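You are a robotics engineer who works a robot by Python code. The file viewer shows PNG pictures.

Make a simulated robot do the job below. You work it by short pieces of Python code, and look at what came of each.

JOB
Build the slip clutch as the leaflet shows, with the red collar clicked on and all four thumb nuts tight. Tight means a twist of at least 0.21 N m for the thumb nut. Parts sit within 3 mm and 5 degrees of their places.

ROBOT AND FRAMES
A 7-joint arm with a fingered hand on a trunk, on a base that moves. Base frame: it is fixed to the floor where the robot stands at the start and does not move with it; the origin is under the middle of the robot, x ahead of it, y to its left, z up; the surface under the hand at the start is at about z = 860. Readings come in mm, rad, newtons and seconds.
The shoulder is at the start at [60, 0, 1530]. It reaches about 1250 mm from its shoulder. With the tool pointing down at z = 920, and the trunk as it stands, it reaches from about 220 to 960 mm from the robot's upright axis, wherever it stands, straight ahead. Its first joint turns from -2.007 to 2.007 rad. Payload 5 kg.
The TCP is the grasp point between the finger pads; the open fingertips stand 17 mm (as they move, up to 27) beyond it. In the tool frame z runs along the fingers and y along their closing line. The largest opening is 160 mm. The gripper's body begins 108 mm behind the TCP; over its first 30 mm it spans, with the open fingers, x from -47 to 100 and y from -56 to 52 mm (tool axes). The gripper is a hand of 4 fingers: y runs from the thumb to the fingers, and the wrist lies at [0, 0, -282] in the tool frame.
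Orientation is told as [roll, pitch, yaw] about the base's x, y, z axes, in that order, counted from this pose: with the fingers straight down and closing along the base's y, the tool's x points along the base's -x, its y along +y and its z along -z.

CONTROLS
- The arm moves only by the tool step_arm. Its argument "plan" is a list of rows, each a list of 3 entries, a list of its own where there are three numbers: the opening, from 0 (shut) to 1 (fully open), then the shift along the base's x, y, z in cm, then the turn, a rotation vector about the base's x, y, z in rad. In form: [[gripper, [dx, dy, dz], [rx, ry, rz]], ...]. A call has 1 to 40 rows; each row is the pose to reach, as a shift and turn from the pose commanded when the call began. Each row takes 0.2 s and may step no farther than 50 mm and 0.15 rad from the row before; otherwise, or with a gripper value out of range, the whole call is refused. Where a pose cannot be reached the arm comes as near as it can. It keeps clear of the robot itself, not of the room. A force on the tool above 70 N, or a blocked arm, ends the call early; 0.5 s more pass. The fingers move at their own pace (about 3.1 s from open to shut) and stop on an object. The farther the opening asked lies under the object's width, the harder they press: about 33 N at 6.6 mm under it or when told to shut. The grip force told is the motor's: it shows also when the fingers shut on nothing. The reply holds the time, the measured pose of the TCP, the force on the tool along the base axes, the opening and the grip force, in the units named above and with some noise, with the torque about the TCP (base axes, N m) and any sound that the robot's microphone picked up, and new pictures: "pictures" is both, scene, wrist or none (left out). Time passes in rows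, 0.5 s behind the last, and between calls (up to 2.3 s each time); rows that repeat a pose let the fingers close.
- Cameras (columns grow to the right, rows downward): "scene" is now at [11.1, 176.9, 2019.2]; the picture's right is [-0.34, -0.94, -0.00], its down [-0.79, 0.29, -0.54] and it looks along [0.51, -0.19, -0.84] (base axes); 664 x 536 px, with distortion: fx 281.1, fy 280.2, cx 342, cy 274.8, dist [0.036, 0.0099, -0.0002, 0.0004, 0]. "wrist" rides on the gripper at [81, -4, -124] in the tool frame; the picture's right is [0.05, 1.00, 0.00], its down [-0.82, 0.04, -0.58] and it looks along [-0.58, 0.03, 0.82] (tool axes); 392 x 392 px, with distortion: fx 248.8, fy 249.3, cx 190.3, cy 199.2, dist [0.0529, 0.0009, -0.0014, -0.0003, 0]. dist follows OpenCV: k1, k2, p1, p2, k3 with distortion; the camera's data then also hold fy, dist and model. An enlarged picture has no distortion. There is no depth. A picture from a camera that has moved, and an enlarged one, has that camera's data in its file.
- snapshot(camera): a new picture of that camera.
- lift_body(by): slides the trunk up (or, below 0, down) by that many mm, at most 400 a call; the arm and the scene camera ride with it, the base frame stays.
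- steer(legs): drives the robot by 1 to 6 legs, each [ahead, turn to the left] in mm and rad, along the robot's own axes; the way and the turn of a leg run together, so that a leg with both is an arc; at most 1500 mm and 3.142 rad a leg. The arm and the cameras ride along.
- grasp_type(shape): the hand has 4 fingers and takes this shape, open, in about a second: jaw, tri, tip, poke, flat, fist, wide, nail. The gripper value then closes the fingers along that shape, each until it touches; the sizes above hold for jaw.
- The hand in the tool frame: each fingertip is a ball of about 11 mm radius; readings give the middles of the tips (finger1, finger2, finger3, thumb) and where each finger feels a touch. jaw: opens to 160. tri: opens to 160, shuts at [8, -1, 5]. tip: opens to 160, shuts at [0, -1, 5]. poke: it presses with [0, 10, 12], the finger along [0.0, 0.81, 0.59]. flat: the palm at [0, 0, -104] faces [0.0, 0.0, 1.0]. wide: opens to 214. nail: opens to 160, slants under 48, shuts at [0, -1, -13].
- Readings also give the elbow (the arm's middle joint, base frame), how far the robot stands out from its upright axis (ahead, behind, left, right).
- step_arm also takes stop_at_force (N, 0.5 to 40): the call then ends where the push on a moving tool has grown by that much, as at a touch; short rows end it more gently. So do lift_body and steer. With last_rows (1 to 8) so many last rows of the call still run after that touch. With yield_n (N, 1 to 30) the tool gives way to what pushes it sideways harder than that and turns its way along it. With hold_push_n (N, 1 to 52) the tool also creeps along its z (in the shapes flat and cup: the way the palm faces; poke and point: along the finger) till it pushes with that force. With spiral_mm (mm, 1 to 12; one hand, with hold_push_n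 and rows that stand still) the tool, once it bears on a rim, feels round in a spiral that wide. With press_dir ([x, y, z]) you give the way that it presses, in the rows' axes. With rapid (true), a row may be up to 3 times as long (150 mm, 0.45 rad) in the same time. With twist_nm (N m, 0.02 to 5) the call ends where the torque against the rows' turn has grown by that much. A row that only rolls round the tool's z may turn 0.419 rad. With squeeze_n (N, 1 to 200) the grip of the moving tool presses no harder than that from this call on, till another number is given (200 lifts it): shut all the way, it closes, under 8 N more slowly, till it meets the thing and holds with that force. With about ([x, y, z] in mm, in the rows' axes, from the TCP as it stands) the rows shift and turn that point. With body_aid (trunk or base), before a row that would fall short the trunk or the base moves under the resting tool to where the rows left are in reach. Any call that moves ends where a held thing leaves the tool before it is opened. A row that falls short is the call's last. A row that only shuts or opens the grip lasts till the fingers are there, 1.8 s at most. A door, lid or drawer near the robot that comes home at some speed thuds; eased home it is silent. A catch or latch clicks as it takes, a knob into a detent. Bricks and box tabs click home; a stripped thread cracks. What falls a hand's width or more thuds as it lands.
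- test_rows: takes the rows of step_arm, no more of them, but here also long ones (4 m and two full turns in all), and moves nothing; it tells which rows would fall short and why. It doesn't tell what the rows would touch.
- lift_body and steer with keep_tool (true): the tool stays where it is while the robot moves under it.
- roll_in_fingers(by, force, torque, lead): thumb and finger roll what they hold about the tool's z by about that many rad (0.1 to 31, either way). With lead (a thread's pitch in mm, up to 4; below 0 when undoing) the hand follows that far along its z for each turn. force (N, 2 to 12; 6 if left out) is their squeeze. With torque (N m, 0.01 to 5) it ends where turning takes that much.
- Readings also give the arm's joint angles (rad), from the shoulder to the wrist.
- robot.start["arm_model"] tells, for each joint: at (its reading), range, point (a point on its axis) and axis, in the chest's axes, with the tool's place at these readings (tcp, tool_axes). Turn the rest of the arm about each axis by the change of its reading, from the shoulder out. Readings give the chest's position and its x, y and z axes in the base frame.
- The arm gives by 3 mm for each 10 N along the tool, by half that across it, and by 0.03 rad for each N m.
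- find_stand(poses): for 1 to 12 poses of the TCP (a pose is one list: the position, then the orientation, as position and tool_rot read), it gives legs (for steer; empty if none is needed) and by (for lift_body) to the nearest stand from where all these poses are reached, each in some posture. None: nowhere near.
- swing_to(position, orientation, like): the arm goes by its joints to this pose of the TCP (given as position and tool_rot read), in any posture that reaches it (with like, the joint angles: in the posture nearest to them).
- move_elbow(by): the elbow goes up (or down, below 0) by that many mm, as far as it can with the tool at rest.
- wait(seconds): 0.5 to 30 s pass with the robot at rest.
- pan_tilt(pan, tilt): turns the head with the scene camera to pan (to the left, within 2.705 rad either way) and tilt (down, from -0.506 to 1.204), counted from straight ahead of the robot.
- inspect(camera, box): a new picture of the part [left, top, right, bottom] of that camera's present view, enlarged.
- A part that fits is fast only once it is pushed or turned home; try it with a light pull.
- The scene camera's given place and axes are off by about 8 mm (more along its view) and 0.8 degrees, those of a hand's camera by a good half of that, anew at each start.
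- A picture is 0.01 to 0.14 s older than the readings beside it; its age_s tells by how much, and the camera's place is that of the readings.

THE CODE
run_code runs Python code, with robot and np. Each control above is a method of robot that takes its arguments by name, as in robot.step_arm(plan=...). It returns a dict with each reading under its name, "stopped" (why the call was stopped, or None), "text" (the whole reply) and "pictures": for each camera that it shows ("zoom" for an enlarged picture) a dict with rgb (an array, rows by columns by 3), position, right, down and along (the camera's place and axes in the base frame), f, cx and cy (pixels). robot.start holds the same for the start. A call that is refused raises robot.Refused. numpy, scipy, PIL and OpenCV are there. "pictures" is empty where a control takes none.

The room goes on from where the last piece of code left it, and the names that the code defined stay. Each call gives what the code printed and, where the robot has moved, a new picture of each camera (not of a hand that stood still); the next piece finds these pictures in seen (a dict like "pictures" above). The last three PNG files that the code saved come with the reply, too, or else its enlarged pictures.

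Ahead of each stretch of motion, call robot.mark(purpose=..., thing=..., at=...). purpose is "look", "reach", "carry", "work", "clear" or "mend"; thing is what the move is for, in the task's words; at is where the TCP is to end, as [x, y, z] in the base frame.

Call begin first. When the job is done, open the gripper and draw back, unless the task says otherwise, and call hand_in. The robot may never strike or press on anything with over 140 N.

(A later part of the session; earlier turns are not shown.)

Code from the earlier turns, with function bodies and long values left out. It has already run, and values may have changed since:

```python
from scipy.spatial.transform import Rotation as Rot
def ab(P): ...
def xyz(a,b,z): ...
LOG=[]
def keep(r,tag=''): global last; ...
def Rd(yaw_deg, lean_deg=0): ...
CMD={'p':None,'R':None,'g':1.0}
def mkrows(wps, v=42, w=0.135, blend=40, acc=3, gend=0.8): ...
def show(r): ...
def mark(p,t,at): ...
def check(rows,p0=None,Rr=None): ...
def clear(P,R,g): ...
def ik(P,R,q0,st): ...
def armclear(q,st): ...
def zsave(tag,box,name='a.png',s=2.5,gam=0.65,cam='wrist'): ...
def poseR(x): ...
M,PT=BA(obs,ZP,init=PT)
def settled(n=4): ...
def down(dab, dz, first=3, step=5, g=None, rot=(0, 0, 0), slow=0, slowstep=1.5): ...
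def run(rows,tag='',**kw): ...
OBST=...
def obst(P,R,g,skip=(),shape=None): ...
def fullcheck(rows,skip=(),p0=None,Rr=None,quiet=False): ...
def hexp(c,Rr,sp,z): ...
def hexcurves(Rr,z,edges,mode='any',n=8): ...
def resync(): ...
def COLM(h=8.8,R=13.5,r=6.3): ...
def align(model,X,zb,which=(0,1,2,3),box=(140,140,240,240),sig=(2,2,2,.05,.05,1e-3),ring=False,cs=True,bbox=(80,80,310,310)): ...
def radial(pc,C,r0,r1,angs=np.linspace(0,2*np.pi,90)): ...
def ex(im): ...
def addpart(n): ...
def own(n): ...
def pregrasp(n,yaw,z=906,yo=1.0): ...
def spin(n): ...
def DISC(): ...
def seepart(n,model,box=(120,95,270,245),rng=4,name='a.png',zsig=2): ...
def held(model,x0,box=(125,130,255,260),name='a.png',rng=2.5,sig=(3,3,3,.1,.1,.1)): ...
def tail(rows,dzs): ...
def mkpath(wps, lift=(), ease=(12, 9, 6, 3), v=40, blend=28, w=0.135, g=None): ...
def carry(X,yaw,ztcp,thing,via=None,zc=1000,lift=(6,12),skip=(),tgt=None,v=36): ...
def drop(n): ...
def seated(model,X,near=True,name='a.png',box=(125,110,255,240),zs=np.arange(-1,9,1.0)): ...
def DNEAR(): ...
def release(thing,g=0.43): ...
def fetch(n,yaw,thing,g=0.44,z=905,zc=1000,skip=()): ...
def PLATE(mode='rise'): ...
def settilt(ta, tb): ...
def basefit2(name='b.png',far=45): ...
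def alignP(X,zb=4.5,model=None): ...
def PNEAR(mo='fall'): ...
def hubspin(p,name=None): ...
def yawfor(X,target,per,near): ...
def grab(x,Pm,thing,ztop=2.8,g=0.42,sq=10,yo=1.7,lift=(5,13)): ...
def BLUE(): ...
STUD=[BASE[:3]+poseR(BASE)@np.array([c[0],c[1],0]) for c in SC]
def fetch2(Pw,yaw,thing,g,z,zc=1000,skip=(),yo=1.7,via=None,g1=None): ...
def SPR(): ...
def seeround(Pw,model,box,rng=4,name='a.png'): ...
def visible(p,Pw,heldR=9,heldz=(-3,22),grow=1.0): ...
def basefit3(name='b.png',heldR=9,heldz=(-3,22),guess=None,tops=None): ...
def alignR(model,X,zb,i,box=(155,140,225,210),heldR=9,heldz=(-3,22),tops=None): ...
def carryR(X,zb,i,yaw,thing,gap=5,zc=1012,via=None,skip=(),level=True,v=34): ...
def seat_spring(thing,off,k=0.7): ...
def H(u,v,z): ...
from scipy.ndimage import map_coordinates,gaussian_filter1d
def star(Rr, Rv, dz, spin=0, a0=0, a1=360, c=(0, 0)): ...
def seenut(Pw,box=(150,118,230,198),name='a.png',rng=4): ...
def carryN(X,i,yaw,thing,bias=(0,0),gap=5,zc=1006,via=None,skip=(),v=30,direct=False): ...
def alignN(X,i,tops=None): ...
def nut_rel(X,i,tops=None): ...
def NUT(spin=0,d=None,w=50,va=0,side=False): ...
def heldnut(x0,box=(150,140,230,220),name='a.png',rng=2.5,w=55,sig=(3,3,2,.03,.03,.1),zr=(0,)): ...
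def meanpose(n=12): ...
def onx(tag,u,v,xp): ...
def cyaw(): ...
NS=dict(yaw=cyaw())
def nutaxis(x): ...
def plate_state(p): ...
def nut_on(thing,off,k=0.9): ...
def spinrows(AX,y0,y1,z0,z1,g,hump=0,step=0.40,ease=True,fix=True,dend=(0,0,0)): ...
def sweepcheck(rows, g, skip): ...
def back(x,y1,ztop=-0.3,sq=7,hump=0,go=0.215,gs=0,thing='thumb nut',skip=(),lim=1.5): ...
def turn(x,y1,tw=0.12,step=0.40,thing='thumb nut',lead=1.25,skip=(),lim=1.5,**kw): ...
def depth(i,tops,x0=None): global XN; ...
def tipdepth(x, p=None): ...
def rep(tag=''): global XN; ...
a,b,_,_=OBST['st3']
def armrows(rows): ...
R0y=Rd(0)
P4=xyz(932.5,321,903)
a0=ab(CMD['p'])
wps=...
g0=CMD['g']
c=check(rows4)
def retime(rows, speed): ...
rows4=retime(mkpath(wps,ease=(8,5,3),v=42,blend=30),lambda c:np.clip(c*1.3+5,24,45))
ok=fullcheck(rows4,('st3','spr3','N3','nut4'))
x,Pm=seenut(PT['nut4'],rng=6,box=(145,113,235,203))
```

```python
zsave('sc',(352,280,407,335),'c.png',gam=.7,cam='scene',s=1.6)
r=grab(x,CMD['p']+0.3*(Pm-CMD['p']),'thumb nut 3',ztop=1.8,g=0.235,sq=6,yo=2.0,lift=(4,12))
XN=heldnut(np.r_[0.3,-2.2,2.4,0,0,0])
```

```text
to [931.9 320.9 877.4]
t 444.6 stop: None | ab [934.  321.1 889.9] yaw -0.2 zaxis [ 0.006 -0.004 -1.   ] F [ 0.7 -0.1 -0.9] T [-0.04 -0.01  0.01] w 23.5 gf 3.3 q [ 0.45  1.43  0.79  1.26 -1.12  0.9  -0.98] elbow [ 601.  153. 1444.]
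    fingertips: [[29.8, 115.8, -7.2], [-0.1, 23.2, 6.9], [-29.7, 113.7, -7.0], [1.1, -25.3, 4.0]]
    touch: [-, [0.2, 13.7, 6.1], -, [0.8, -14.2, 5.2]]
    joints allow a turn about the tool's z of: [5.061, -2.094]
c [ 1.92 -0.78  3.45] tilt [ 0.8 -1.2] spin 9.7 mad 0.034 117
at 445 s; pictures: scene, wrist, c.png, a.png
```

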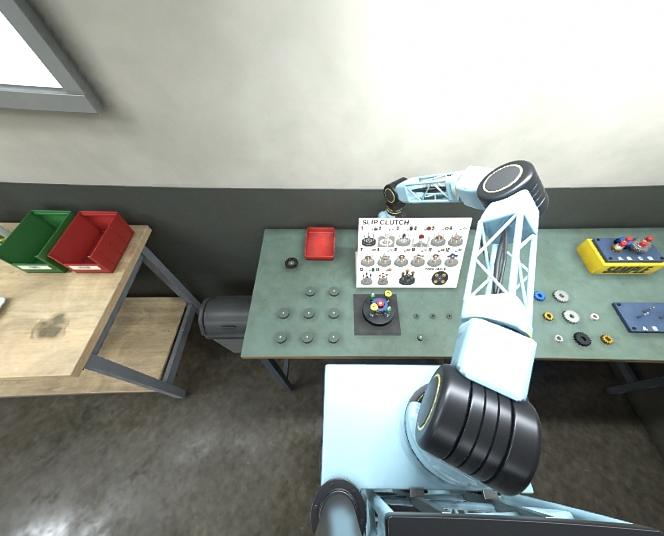

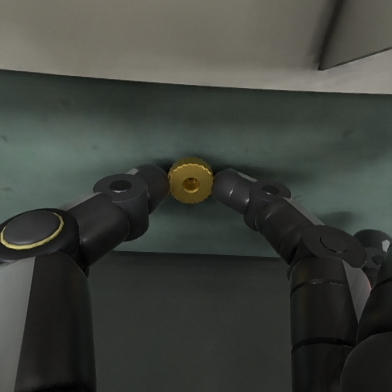

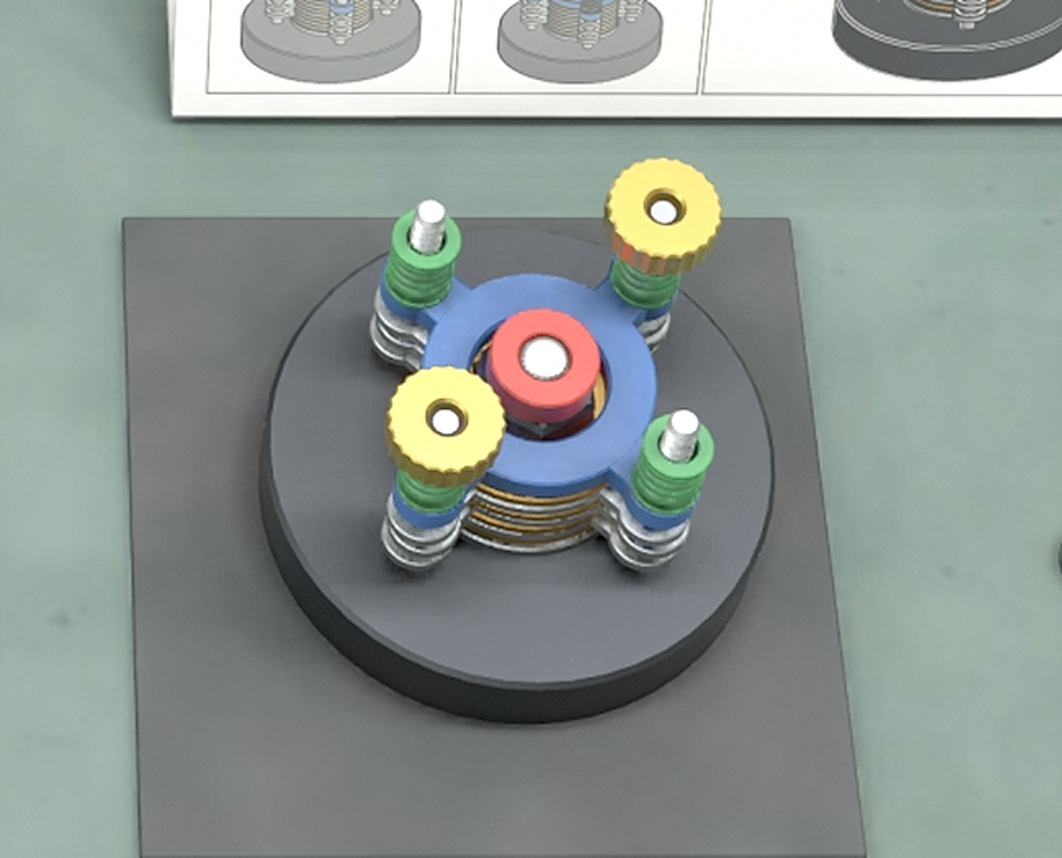

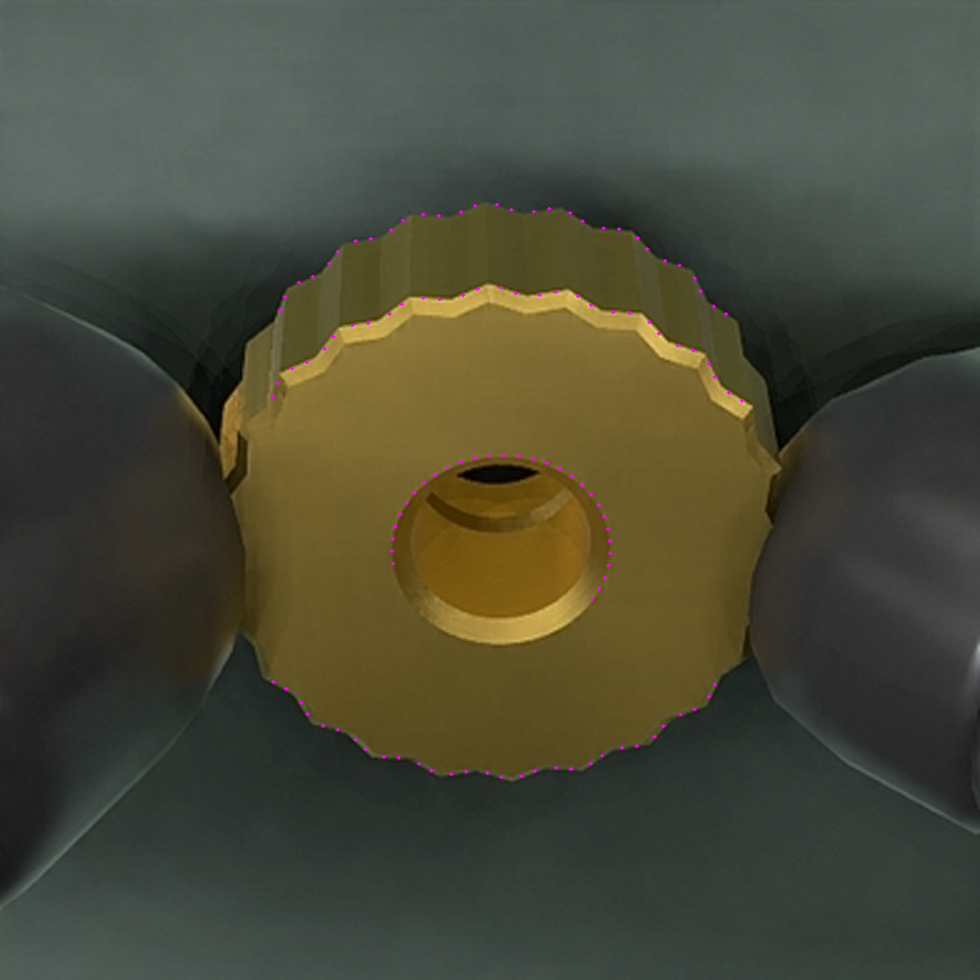

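```python
del OBST['nut4']
rows=mkrows([(xyz(953,321,960),Rd(0),0)],v=22,acc=2);g=0.15
print(fullcheck([[g,a,b] for _,a,b in rows]),armrows(rows))
mark('carry','thumb nut 3',STUD[0]+[0,0,23]);r=run(rows,'nut3 up')
X2=heldnut(XN,rng=1);print((X2-XN).round(2));XN=X2
```

```text
rows 5 nearest part 115 tray (row 0) leaflet/wall/table [29. 15. 22.]
forearm/wrist clearance [51. 54.] at [0 0] end q [ 0.46  1.36  0.84  1.26 -1.07  0.98 -1.03]
15.374000000000137 51.43517509793922
t 446.0 stop: None | ab [954.5 320.4 961.4] yaw -0.2 zaxis [ 0.006 -0.002 -1.   ] F [-0.4 -0.7 -1.5] T [ 0.04 -0.01 -0.01] w 24.0 gf 2.9 q [ 0.46  1.37  0.84  1.25 -1.08  0.98 -1.02] elbow [ 594.  151. 1482.]
    fingertips: [[29.7, 109.5, -3.4], [-0.1, 23.2, 6.9], [-30.4, 110.0, -4.2], [1.1, -25.3, 4.0]]
    touch: [-, [2.1, 14.5, 5.4], -, [1.4, -14.4, 3.3]]
    joints allow a turn about the tool's z of: [5.061, -1.92]
c [ 1.76 -0.92  3.7 ] tilt [ 1.2 -1.4] spin 9.8 mad 0.029 117
[-0.16 -0.14  0.25  0.01 -0.    0.  ]
at 446 s; pictures: scene, wrist, a.png
```

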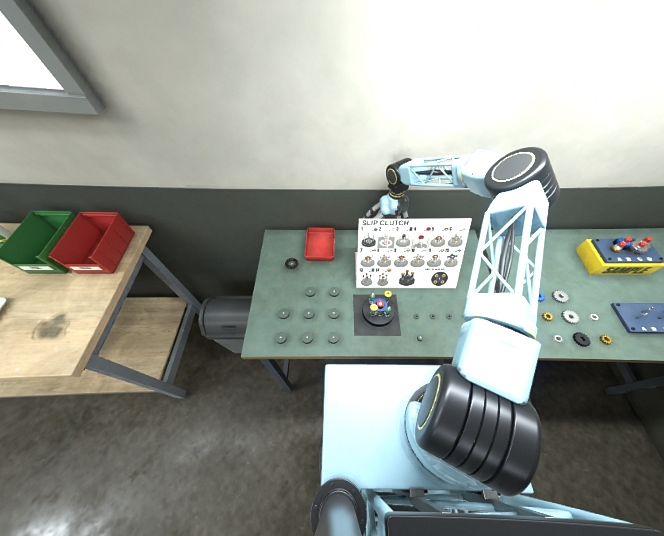

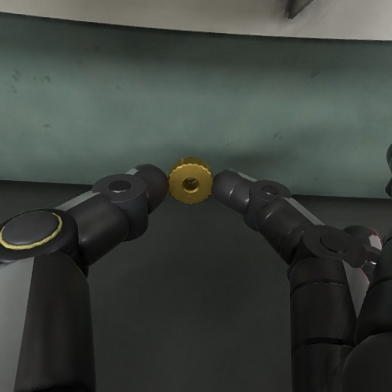

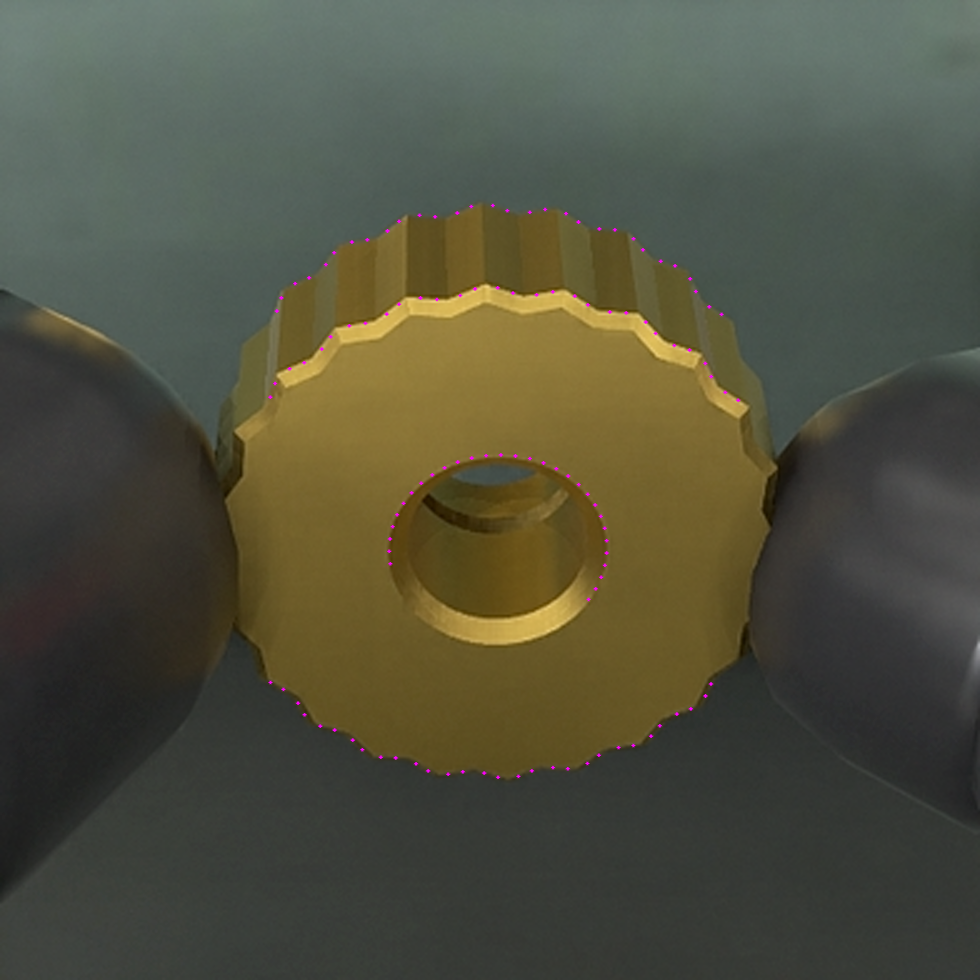

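```python
r=run([[0,[0,0,0],[0,0,0]]],'nut3 squeeze',squeeze_n=7)
X2=heldnut(XN,rng=1);print((X2-XN).round(2));XN=X2
```

```text
t 446.3 stop: None | ab [954.4 320.4 960.9] yaw -0.2 zaxis [ 0.005 -0.002 -1.   ] F [-0.9 -0.3 -0.4] T [0.03 0.03 0.  ] w 24.0 gf 2.4 q [ 0.46  1.37  0.84  1.25 -1.08  0.98 -1.02] elbow [ 597.  151. 1484.]
    mean force: [0.09, 0.03, -0.69]
    fingertips: [[29.7, 109.5, -3.4], [-0.1, 23.2, 6.9], [-30.4, 110.0, -4.2], [1.1, -25.3, 4.0]]
    touch: [-, [1.8, 14.4, 6.0], -, [1.0, -14.0, 4.7]]
    joints allow a turn about the tool's z of: [5.061, -1.92]
c [ 1.74 -0.92  3.73] tilt [ 1.2 -1.4] spin 9.8 mad 0.03 117
[-0.01  0.    0.03  0.    0.    0.  ]
at 446 s; pictures: scene, wrist, a.png
```

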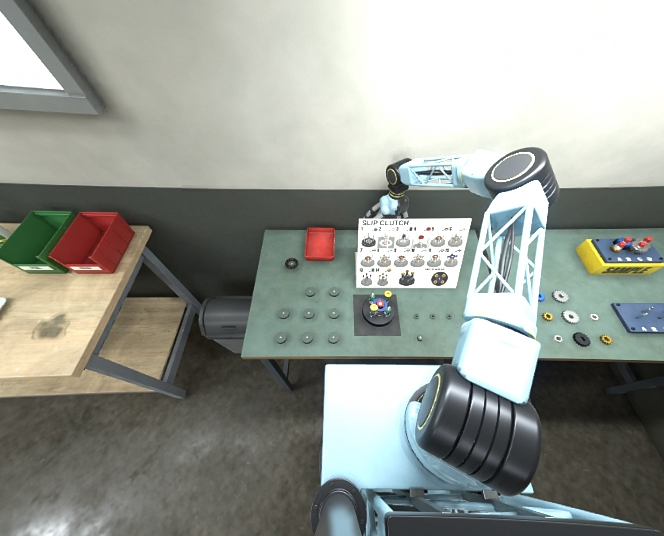

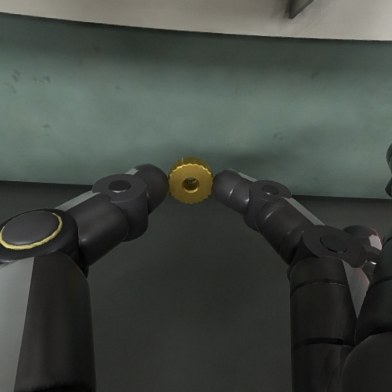

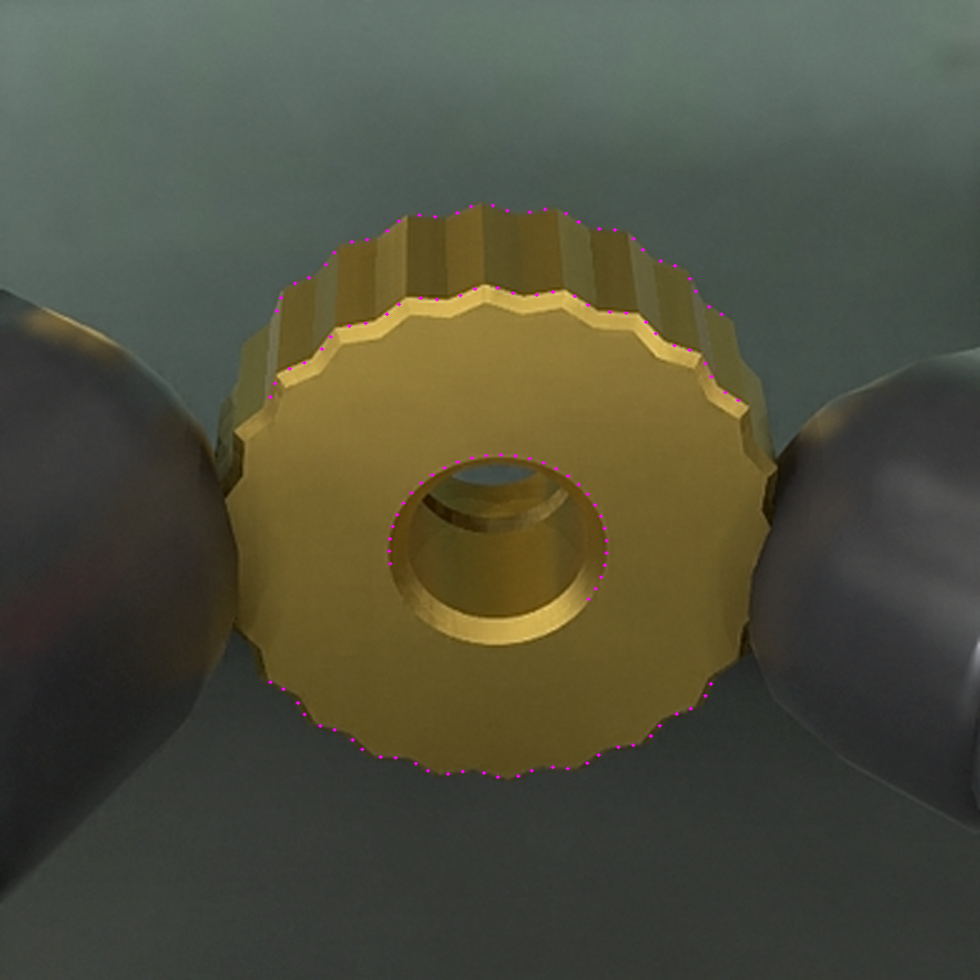

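```python
r=keep(robot.wait(seconds=2),'wait');show(r)
X2=heldnut(XN,rng=1);print((X2-XN).round(2))
```

```text
t 448.3 stop: None | ab [954.  321.9 960.3] yaw -0.2 zaxis [ 0.005 -0.004 -1.   ] F [-0.7 -0.7 -0.1] T [0.02 0.05 0.  ] w 24.0 gf 2.8 q [ 0.46  1.37  0.84  1.25 -1.08  0.98 -1.02] elbow [ 597.  151. 1484.]
    mean force: [0.12, 0.15, -0.35]
    fingertips: [[29.7, 109.5, -3.4], [-0.1, 23.2, 6.9], [-30.4, 110.0, -4.2], [1.1, -25.3, 4.0]]
    touch: [-, [2.4, 14.0, 6.9], -, [1.2, -13.7, 3.5]]
c [ 1.77 -0.92  3.67] tilt [ 1.2 -1.4] spin 9.8 mad 0.031 117
[ 0.03 -0.01 -0.06  0.   -0.    0.  ]
at 448 s; pictures: scene, wrist, a.png
```

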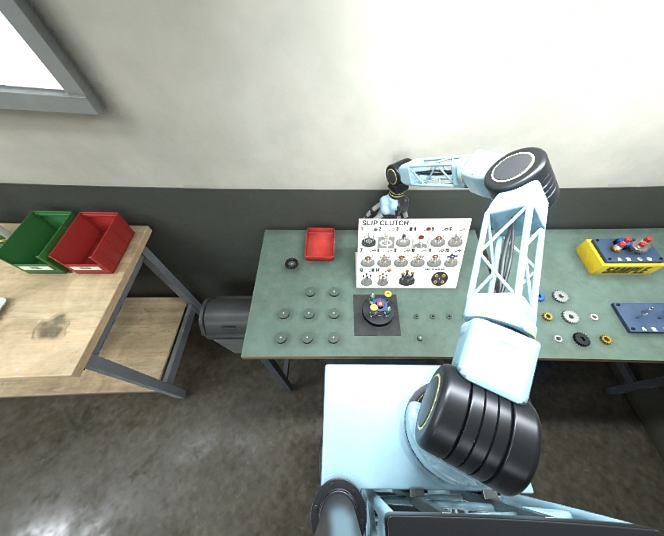

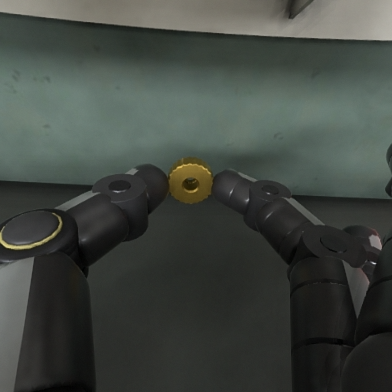

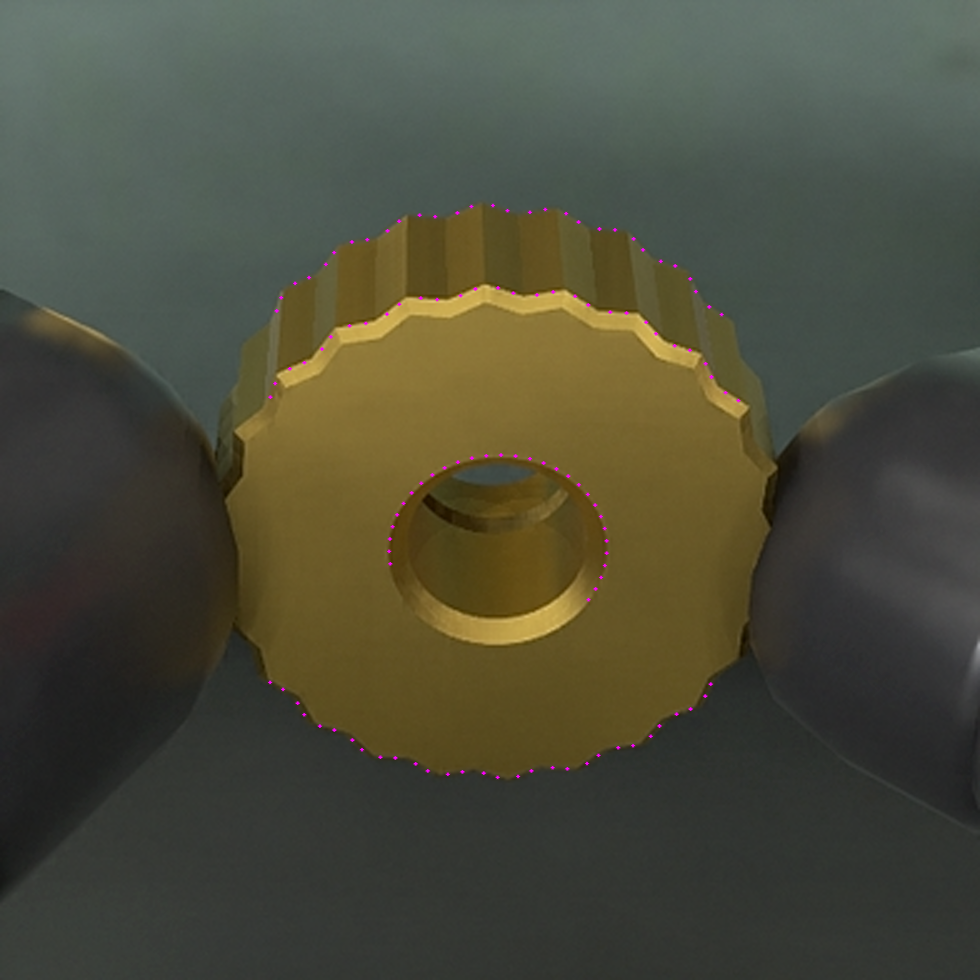

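```python
XN=X2
Rg=Rd(135)@Rot.from_rotvec([-XN[3],-XN[4],0]).as_matrix();bb=XN[:3]+poseR(XN)@[0,0,15];T=STUD[0]+xyz(1.0,1.2,5)-Rg@bb
wps=[(xyz(954,321,1075),Rd(0),0),(xyz(942,322,1188),Rd(0),0),(xyz(770,350,1188),Rd(45),0),(xyz(650,400,1085),Rd(100),0),(np.r_[T[:2],1012],Rg,0),(T,Rg,0)]
rows=mkpath(wps,ease=(6,4,2.5),v=33,blend=35,w=0.14);rows=retime(rows,lambda c:np.clip(c*1.3+5,22,45))
print(len(rows),np.linalg.norm(np.diff([x[1] for x in rows],axis=0),axis=1).round(1))
ok=fullcheck([[0.15,a,b] for _,a,b in rows],());ac=armrows(rows);tt=robot.test_rows(plan=rows[:40])['text'].split('\n')[0];print(tt)
assert ok>8 and ac>20 and tt.startswith('every') and len(rows)<=40
mark('carry','thumb nut 3',T);r=run(rows,'nut3 carry')
XN,off,axs=alignN(XN,0,tops=(1,2,3))
```

```text
31 [2.2 2.3 2.3 2.4 2.5 2.7 3.  2.9 2.7 2.9 2.9 2.9 2.8 2.6 2.3 2.3 2.3 2.3 2.3 2.2 2.1 2.  1.9 1.9 1.9 1.7 1.1 0.6 0.4 0.2]
rows 31 nearest part 16 st0 (row 30) leaflet/wall/table [13. 15. 96.]
forearm/wrist clearance [121. 119.] at [0 0] end q [ 0.67  1.23  0.98  2.25 -1.66  0.94 -2.44]
every row is in reach
t 455.0 stop: None | ab [609.2 421.4 987.1] yaw 134.7 zaxis [-0.003 -0.025 -1.   ] F [-0.3  0.5  0.2] T [ 0.01 -0.04  0.01] w 24.0 gf 2.9 q [ 0.68  1.23  0.99  2.24 -1.65  0.94 -2.45] elbow [ 533.   71. 1554.]
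    fingertips: [[30.8, 108.2, -3.3], [-0.3, 21.8, 5.5], [-30.2, 108.3, -2.3], [1.1, -25.3, 4.0]]
    touch: [-, [0.8, 13.2, 6.0], -, [1.4, -13.5, 4.8]]
    joints allow a turn about the tool's z of: [5.585, -0.524]
c [ 1.9  -1.31  3.73] tilt [ 0.2 -1.9] spin 9.3 mad 0.032 117
5 features c [581.57 390.76 963.04] tilt [-0.  0.] spin -0.7 mad 0.037 107
bottom off [1.14 0.47] above tip 5.7 axis [-0.025 -0.    -1.   ]
at 455 s; pictures: scene, wrist, a.png, b.png
```

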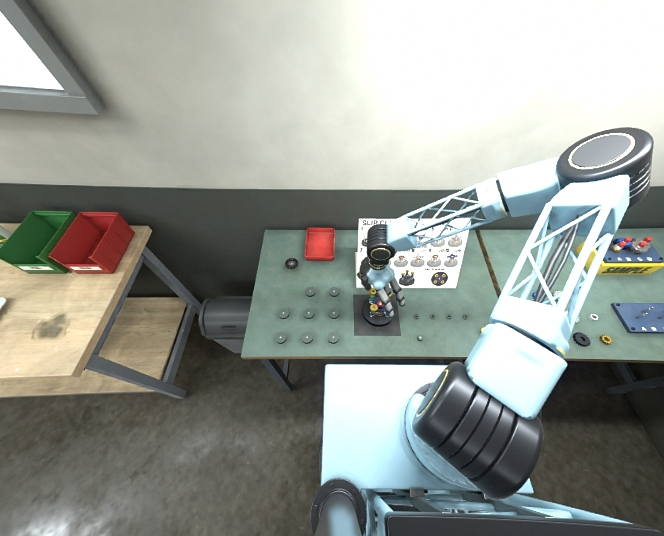

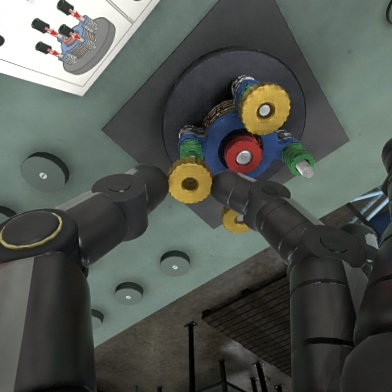

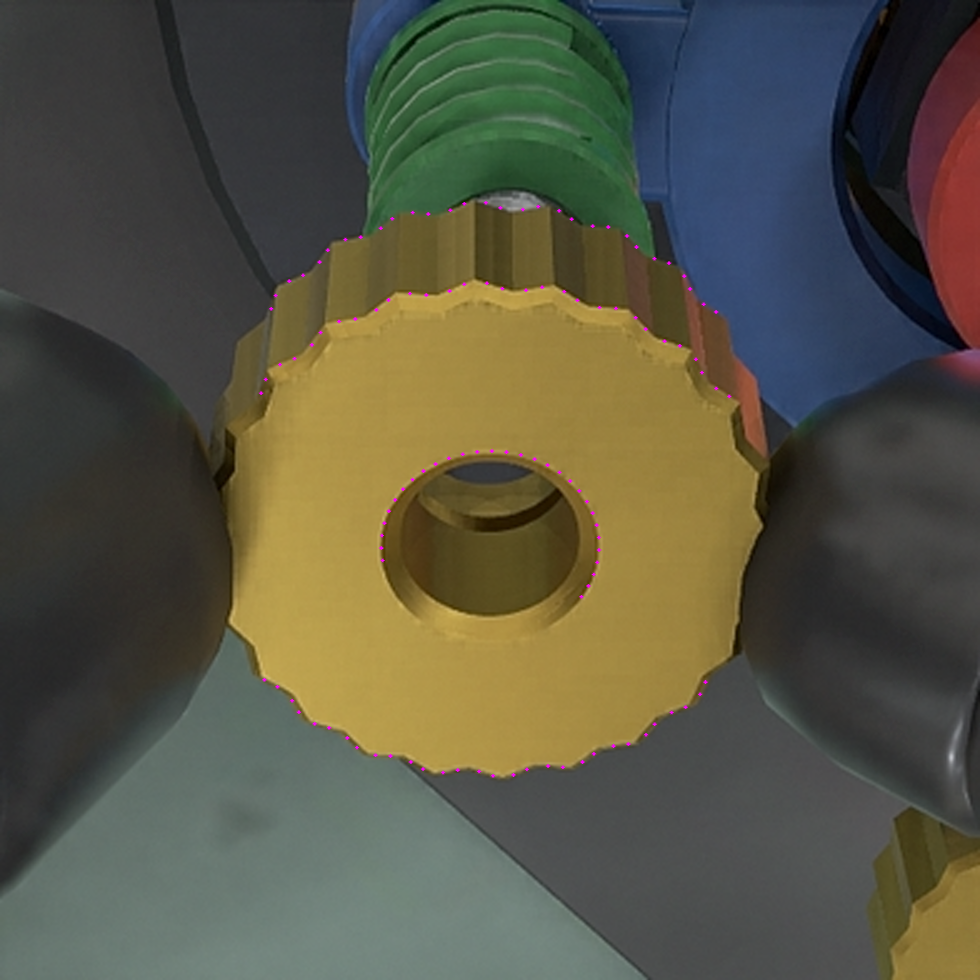

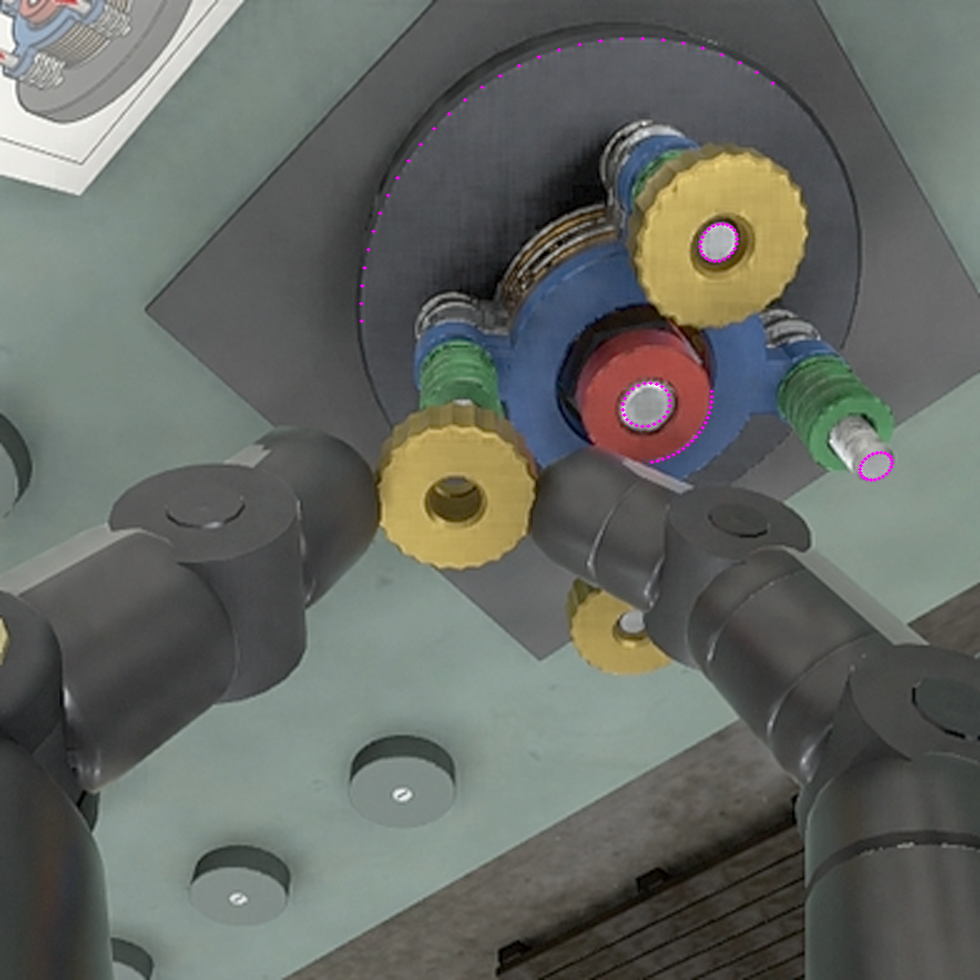

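```python
def nut_on(thing,off,axs,X,k=0.9,over=3.0):
    w=np.array([axs[1],-axs[0]*-1*1.0,0.]);w=np.array([-axs[1],axs[0],0.])   # turn that levels the nut (table axes)
    sh=np.cross(w,[0,0,-(X[2]+15)])
    p=ab(CMD['p']);d=(-k*off[0]-sh[0],-k*off[1]-sh[1]);print('turn',w.round(3),'shift',np.round(d,2),'axis after',(np.array(axs)+np.cross(w,axs)).round(3))
    mark('carry',thing,xyz(p[0]+d[0],p[1]+d[1],p[2]-off[2]-8.2))
    return run(down(d,off[2]+8+over,first=1.2,step=2.0,slow=5.0,slowstep=1.0,rot=xyz(*w)),thing+' on',stop_at_force=2.5)
w=np.array([-axs[1],axs[0],0.]);assert abs((axs+np.cross(w,axs))[:2]).max()<0.003
r=nut_on('thumb nut 3',off,axs,XN)
XN=heldnut(XN,rng=2,zr=(0,-1.5,-3));XN,off,axs=alignN(XN,0,tops=(1,2,3))
```

```text
turn [ 0.    -0.025  0.   ] shift [-1.49 -0.43] axis after [-0. -0. -1.]
t 457.3 stop: stopped in row 9: the force on the tool changed by as much as was asked; the commanded pose now lies on the row's line, as far along as the tool got | ab [608.1 421.3 973.1] yaw 134.7 zaxis [ 0.025 -0.026 -0.999] F [-0.8 -0.2 -0.7] T [ 0.03  0.01 -0.01] w 24.1 gf 4.2 q [ 0.67  1.25  0.97  2.26 -1.72  0.93 -2.4 ] elbow [ 535.   72. 1543.]
    fingertips: [[29.6, 106.6, -1.7], [-0.3, 21.8, 5.5], [-30.1, 106.6, -2.1], [1.1, -25.3, 4.0]]
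    touch: [-, [0.0, 13.9, 6.0], -, [0.3, -13.8, 4.9]]
    joints allow a turn about the tool's z of: [5.585, -0.524]
    stopped in row 9: the force on the tool changed by as much as was asked; the commanded pose now lies on the row's line, as far along as the tool got
c [ 1.53 -0.92  4.03] tilt [ 0.2 -2.5] spin 8.5 mad 0.037 113
c [ 1.52 -0.92  4.04] tilt [ 0.2 -2.5] spin 8.5 mad 0.038 113
6 features c [581.2  391.38 962.76] tilt [-0. -0.] spin -0.7 mad 0.049 114
bottom off [-0.24  0.26] above tip -7.9 axis [-0.005  0.008 -1.   ]
at 457 s; pictures: scene, wrist, a.png, b.png
```

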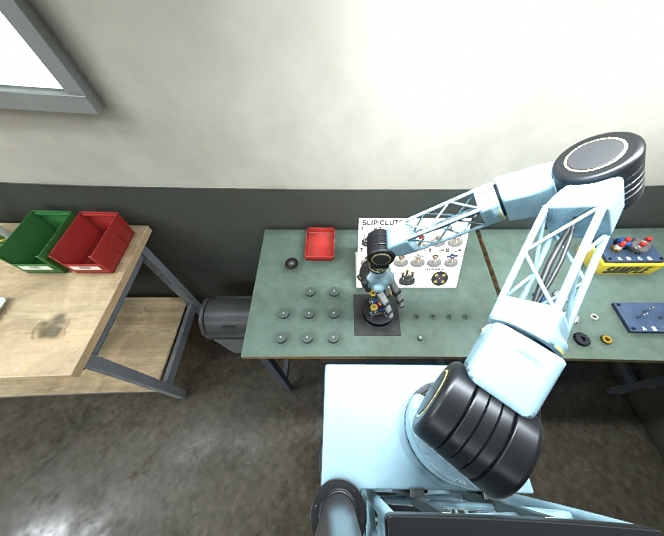

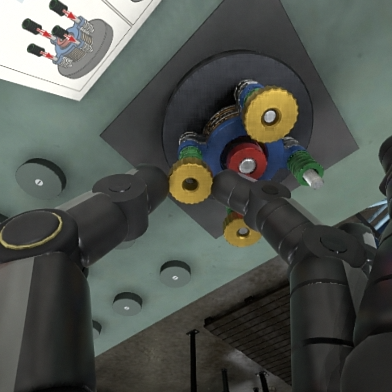

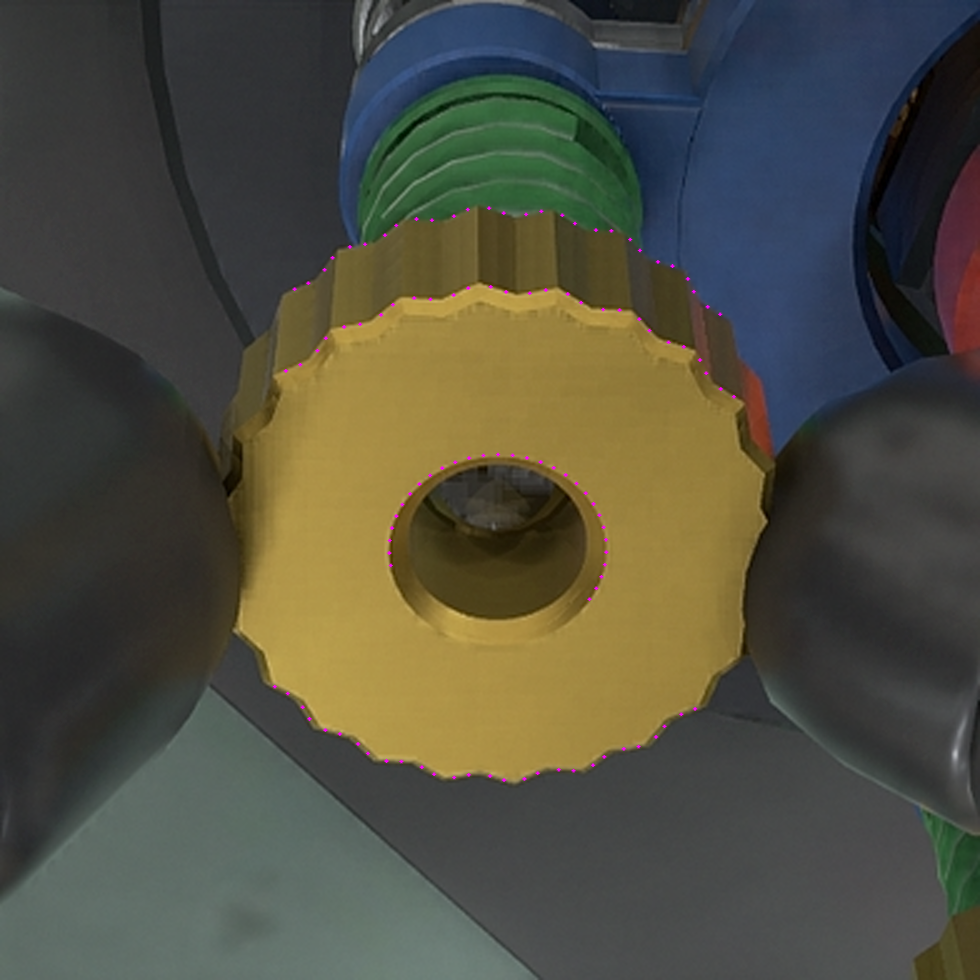

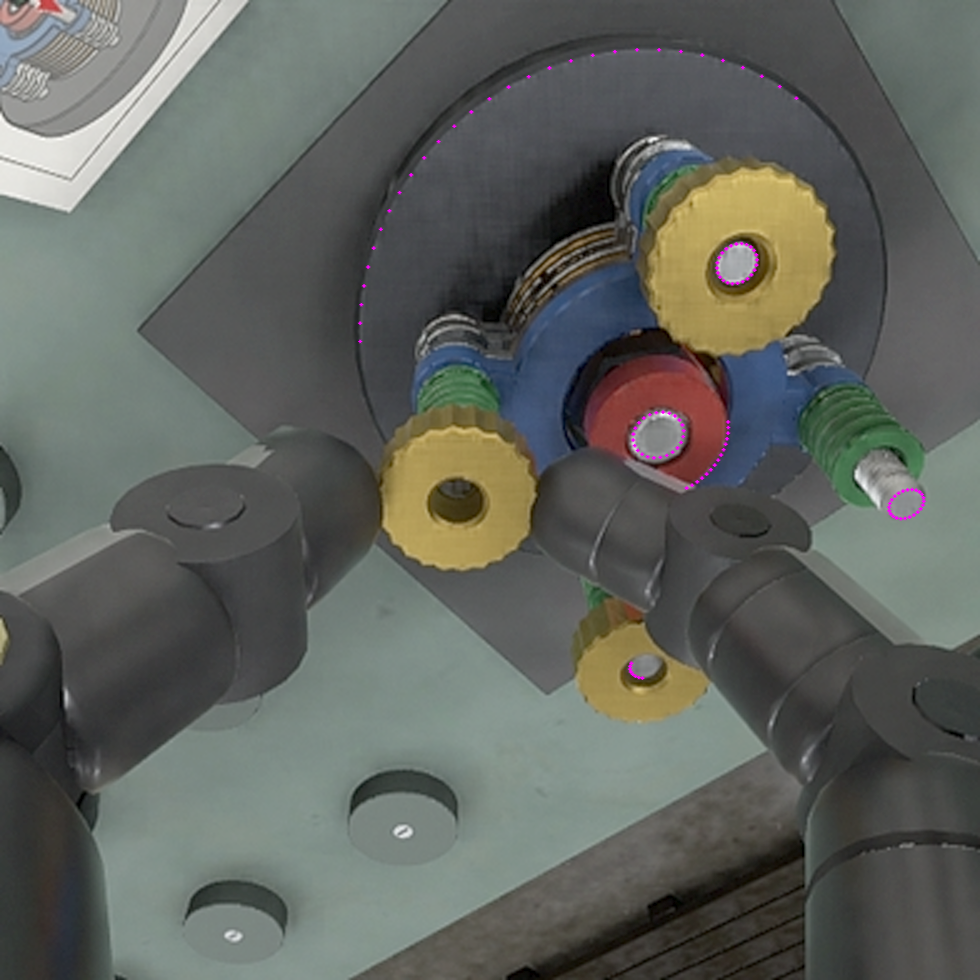

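```python
def handsph(g,shape=None):
    w=g*80;S=[]
    def seg(a,b,r,n=6):
        for t in np.linspace(0,1,n): S.append(np.r_[np.array(a)*(1-t)+np.array(b)*t,r])
    for x in(-30,30): seg((x,42,-100),(x,123,-13),11.5);seg((x,42,-100),(x,94,4.5),11.5);S.append([x,110,-3,11])
    f=w+9.4;t=-w-12.9
    seg((0,f,5.9),(0,f+17.5,-13.3),10.6,8);seg((0,f+17.5,-13.3),(0,max(f+28,52),-53),12,5);seg((0,max(f+28,52),-53),(0,40,-100),13,4)
    seg((0,t,3.9),(0,t-10.7,-19),12.7,8);seg((0,t-10.7,-19),(0,min(t-29,-56),-56),15,5);seg((0,min(t-29,-56),-56),(0,-45,-110),16,4)
    for x in(-25,25):
        for y in(-30,28):
            for z in(-125,-155): S.append([x,y,z,27])
    S+= [[81,-4,-124,23],[-45,-10,-130,16],[-45,-10,-155,16],[0,0,-282,56]];seg((0,0,-170),(0,0,-250),45,4)
    return np.array(S,float)
def nutroom(i,yaw,top,ztop,g,skip):
    a,b,_,_=OBST['st%d'%i];P=xyz(a,b,top+ztop)-Rd(yaw)@np.array([0,-1.6,0]);return obst(P,Rd(yaw),g,skip)
SK0=('st0','spr0')
for top in (970.4,967.5,965.5):
    for g in (0.148,0.21):
        print(top,g,[(y,round(nutroom(0,y,top,2.0,g,SK0)[0],1)) for y in (205,180,160,155,150,135,110,90,70,45,20,0,-25,-45,-55)])
```

```text
970.4 0.148 [(205, 9.6), (180, 4.7), (160, 7.5), (155, 6.1), (150, 5.6), (135, 14.9), (110, 8.0), (90, 4.8), (70, 7.7), (45, 17.1), (20, 8.8), (0, 6.2), (-25, 9.7), (-45, 14.8), (-55, 13.4)]
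970.4 0.21 [(205, 7.1), (180, 1.1), (160, 4.5), (155, 6.1), (150, 5.6), (135, 14.9), (110, 5.2), (90, 1.2), (70, 4.7), (45, 15.5), (20, 5.1), (0, 1.6), (-25, 6.3), (-45, 14.8), (-55, 11.0)]
967.5 0.148 [(205, 8.2), (180, 2.6), (160, 5.8), (155, 5.5), (150, 5.0), (135, 12.0), (110, 6.5), (90, 2.8), (70, 6.0), (45, 16.6), (20, 7.8), (0, 4.9), (-25, 8.7), (-45, 11.9), (-55, 11.9)]
967.5 0.21 [(205, 5.8), (180, -1.0), (160, 2.9), (155, 5.1), (150, 5.0), (135, 12.0), (110, 3.7), (90, -0.8), (70, 3.1), (45, 15.2), (20, 4.2), (0, 0.5), (-25, 5.5), (-45, 11.9), (-55, 10.4)]
965.5 0.148 [(205, 7.3), (180, 1.4), (160, 4.8), (155, 5.3), (150, 4.9), (135, 10.0), (110, 5.5), (90, 1.6), (70, 5.0), (45, 16.3), (20, 7.1), (0, 4.1), (-25, 8.1), (-45, 9.9), (-55, 10.0)]
965.5 0.21 [(205, 4.9), (180, -2.2), (160, 1.9), (155, 4.2), (150, 4.9), (135, 10.0), (110, 2.7), (90, -2.0), (70, 2.0), (45, 15.0), (20, 3.5), (0, -0.4), (-25, 4.8), (-45, 9.9), (-55, 9.9)]
at 457 s; pictures: none, as the robot has not moved
```

```python
HK=3.0
def sweepcheck(rows,g,skip):
    P=[CMD['p']]+[CMD['p']+np.array(x[1])*10 for x in rows];Rs=Rot.from_matrix(np.array([CMD['R']]+[Rot.from_rotvec(x[2]).as_matrix()@CMD['R'] for x in rows]))
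    from scipy.spatial.transform import Slerp
    t=np.linspace(0,len(rows),len(rows)*4+1);RR=Slerp(np.arange(len(P)),Rs)(t).as_matrix();PP=np.stack([np.interp(t,np.arange(len(P)),np.array(P)[:,k]) for k in range(3)],1)
    m=min(obst(p,R,g,skip)+(float(tt),) for p,R,tt in zip(PP,RR,t));c=np.min([clear(p,R,g) for p,R in zip(PP,RR)],0);return (round(m[0],1),)+m[1:],c
def back(x,y1,ztop=-0.3,sq=7,hump=0,go=0.21,gs=0,thing='thumb nut',skip=(),lim=1.5,step=0.4):
    AX=nutaxis(x);y0=NS['yaw'];z1=AX[2]+ztop
    sp=spinrows(AX,y0,y1,CMD['p'][2],z1,go,hump,step=step);m,c=sweepcheck(sp,go,skip);print('back clear',m,c.round(0))
    if m[0]<lim or c[0]<3: raise Exception('sweep not clear')
    rows=([[go,[0,0,0],[0,0,0]]] if CMD['g']<0.17 else [])+sp;rows+=[[gs,rows[-1][1],rows[-1][2]]]
    mark('work',thing,CMD['p']+np.array(rows[-1][1])*10);r=run(rows,thing+' back',squeeze_n=sq);NS['yaw']=y1;return r
def rep(tag='',x0=(0.3,-2.2,1.8),rng=2.5):
    global XN
    XN=heldnut(np.r_[x0,0,0,0],rng=rng);t=tipdepth(XN);y=cyaw()
    print(tag,'tip under top',t,'nut angle mod 15: %.1f'%((np.degrees(XN[5])-y)%15),'Tz %.3f'%last['wrist_torque'][2]);return t
NS['yaw']=cyaw()
r=back(XN,155,ztop=1.6,sq=6,thing='thumb nut 3',skip=SK0,step=0.12)
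XN=heldnut(np.r_[0.3,-2.2,1.8,0,0,0],rng=2.5)
r=turn(XN,-55,thing='thumb nut 3',skip=SK0)
d=depth(0,(1,2,3),XN)
```

```text
back clear (3.8, 'st2', 2.75) [ 96. 324.  94.]
t 460.6 stop: None | ab [608.5 418.3 971.1] yaw 155.2 zaxis [ 0.005 -0.004 -1.   ] F [ 0.7 -0.2  0.5] T [-0.    0.04  0.  ] w 21.3 gf 5.9 q [ 0.67  1.23  0.95  2.24 -1.68  0.88 -2.79] elbow [ 533.   71. 1552.]
    fingertips: [[29.9, 110.0, -3.3], [0.2, 21.6, 8.2], [-30.3, 109.1, -2.0], [1.1, -25.3, 4.0]]
    touch: [-, [0.2, 12.2, 7.1], -, [1.0, -14.9, 4.3]]
    joints allow a turn about the tool's z of: [5.934, -0.175]
c [ 0.15 -2.15  1.39] tilt [ 0.4 -0.7] spin 14.2 mad 0.033 108
turn clear (3.4, 'st2', 2.5) [ 17. 292.  94.]
t 463.5 stop: None | ab [610.4 419.6 969.8] yaw -54.8 zaxis [-0.004  0.004 -1.   ] F [-0.9  0.4 -0.1] T [ 0.02 -0.05  0.04] w 20.8 gf 6.2 q [ 0.8   1.44  1.12  2.23 -1.75  1.13  0.82] elbow [ 515.   15. 1456.]
    fingertips: [[30.0, 96.2, 2.9], [0.2, 21.6, 8.2], [-30.8, 104.4, 1.4], [0.7, -25.2, 4.5]]
    touch: [-, [-0.1, 13.2, 7.6], -, [-0.2, -14.0, 5.6]]
    joints allow a turn about the tool's z of: [2.269, -3.84]
c [ 0.13 -1.74  1.75] tilt [-0.3 -1. ] spin 12.4 mad 0.038 116
4 features c [579.37 390.07 963.2 ] tilt [0. 0.] spin -0.8 mad 0.042 94
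bottom off [ 0.31 -0.26] above tip -8.7 axis [ 0.008 -0.009 -1.   ]
at 464 s; pictures: scene, wrist, a.png, b.png
```

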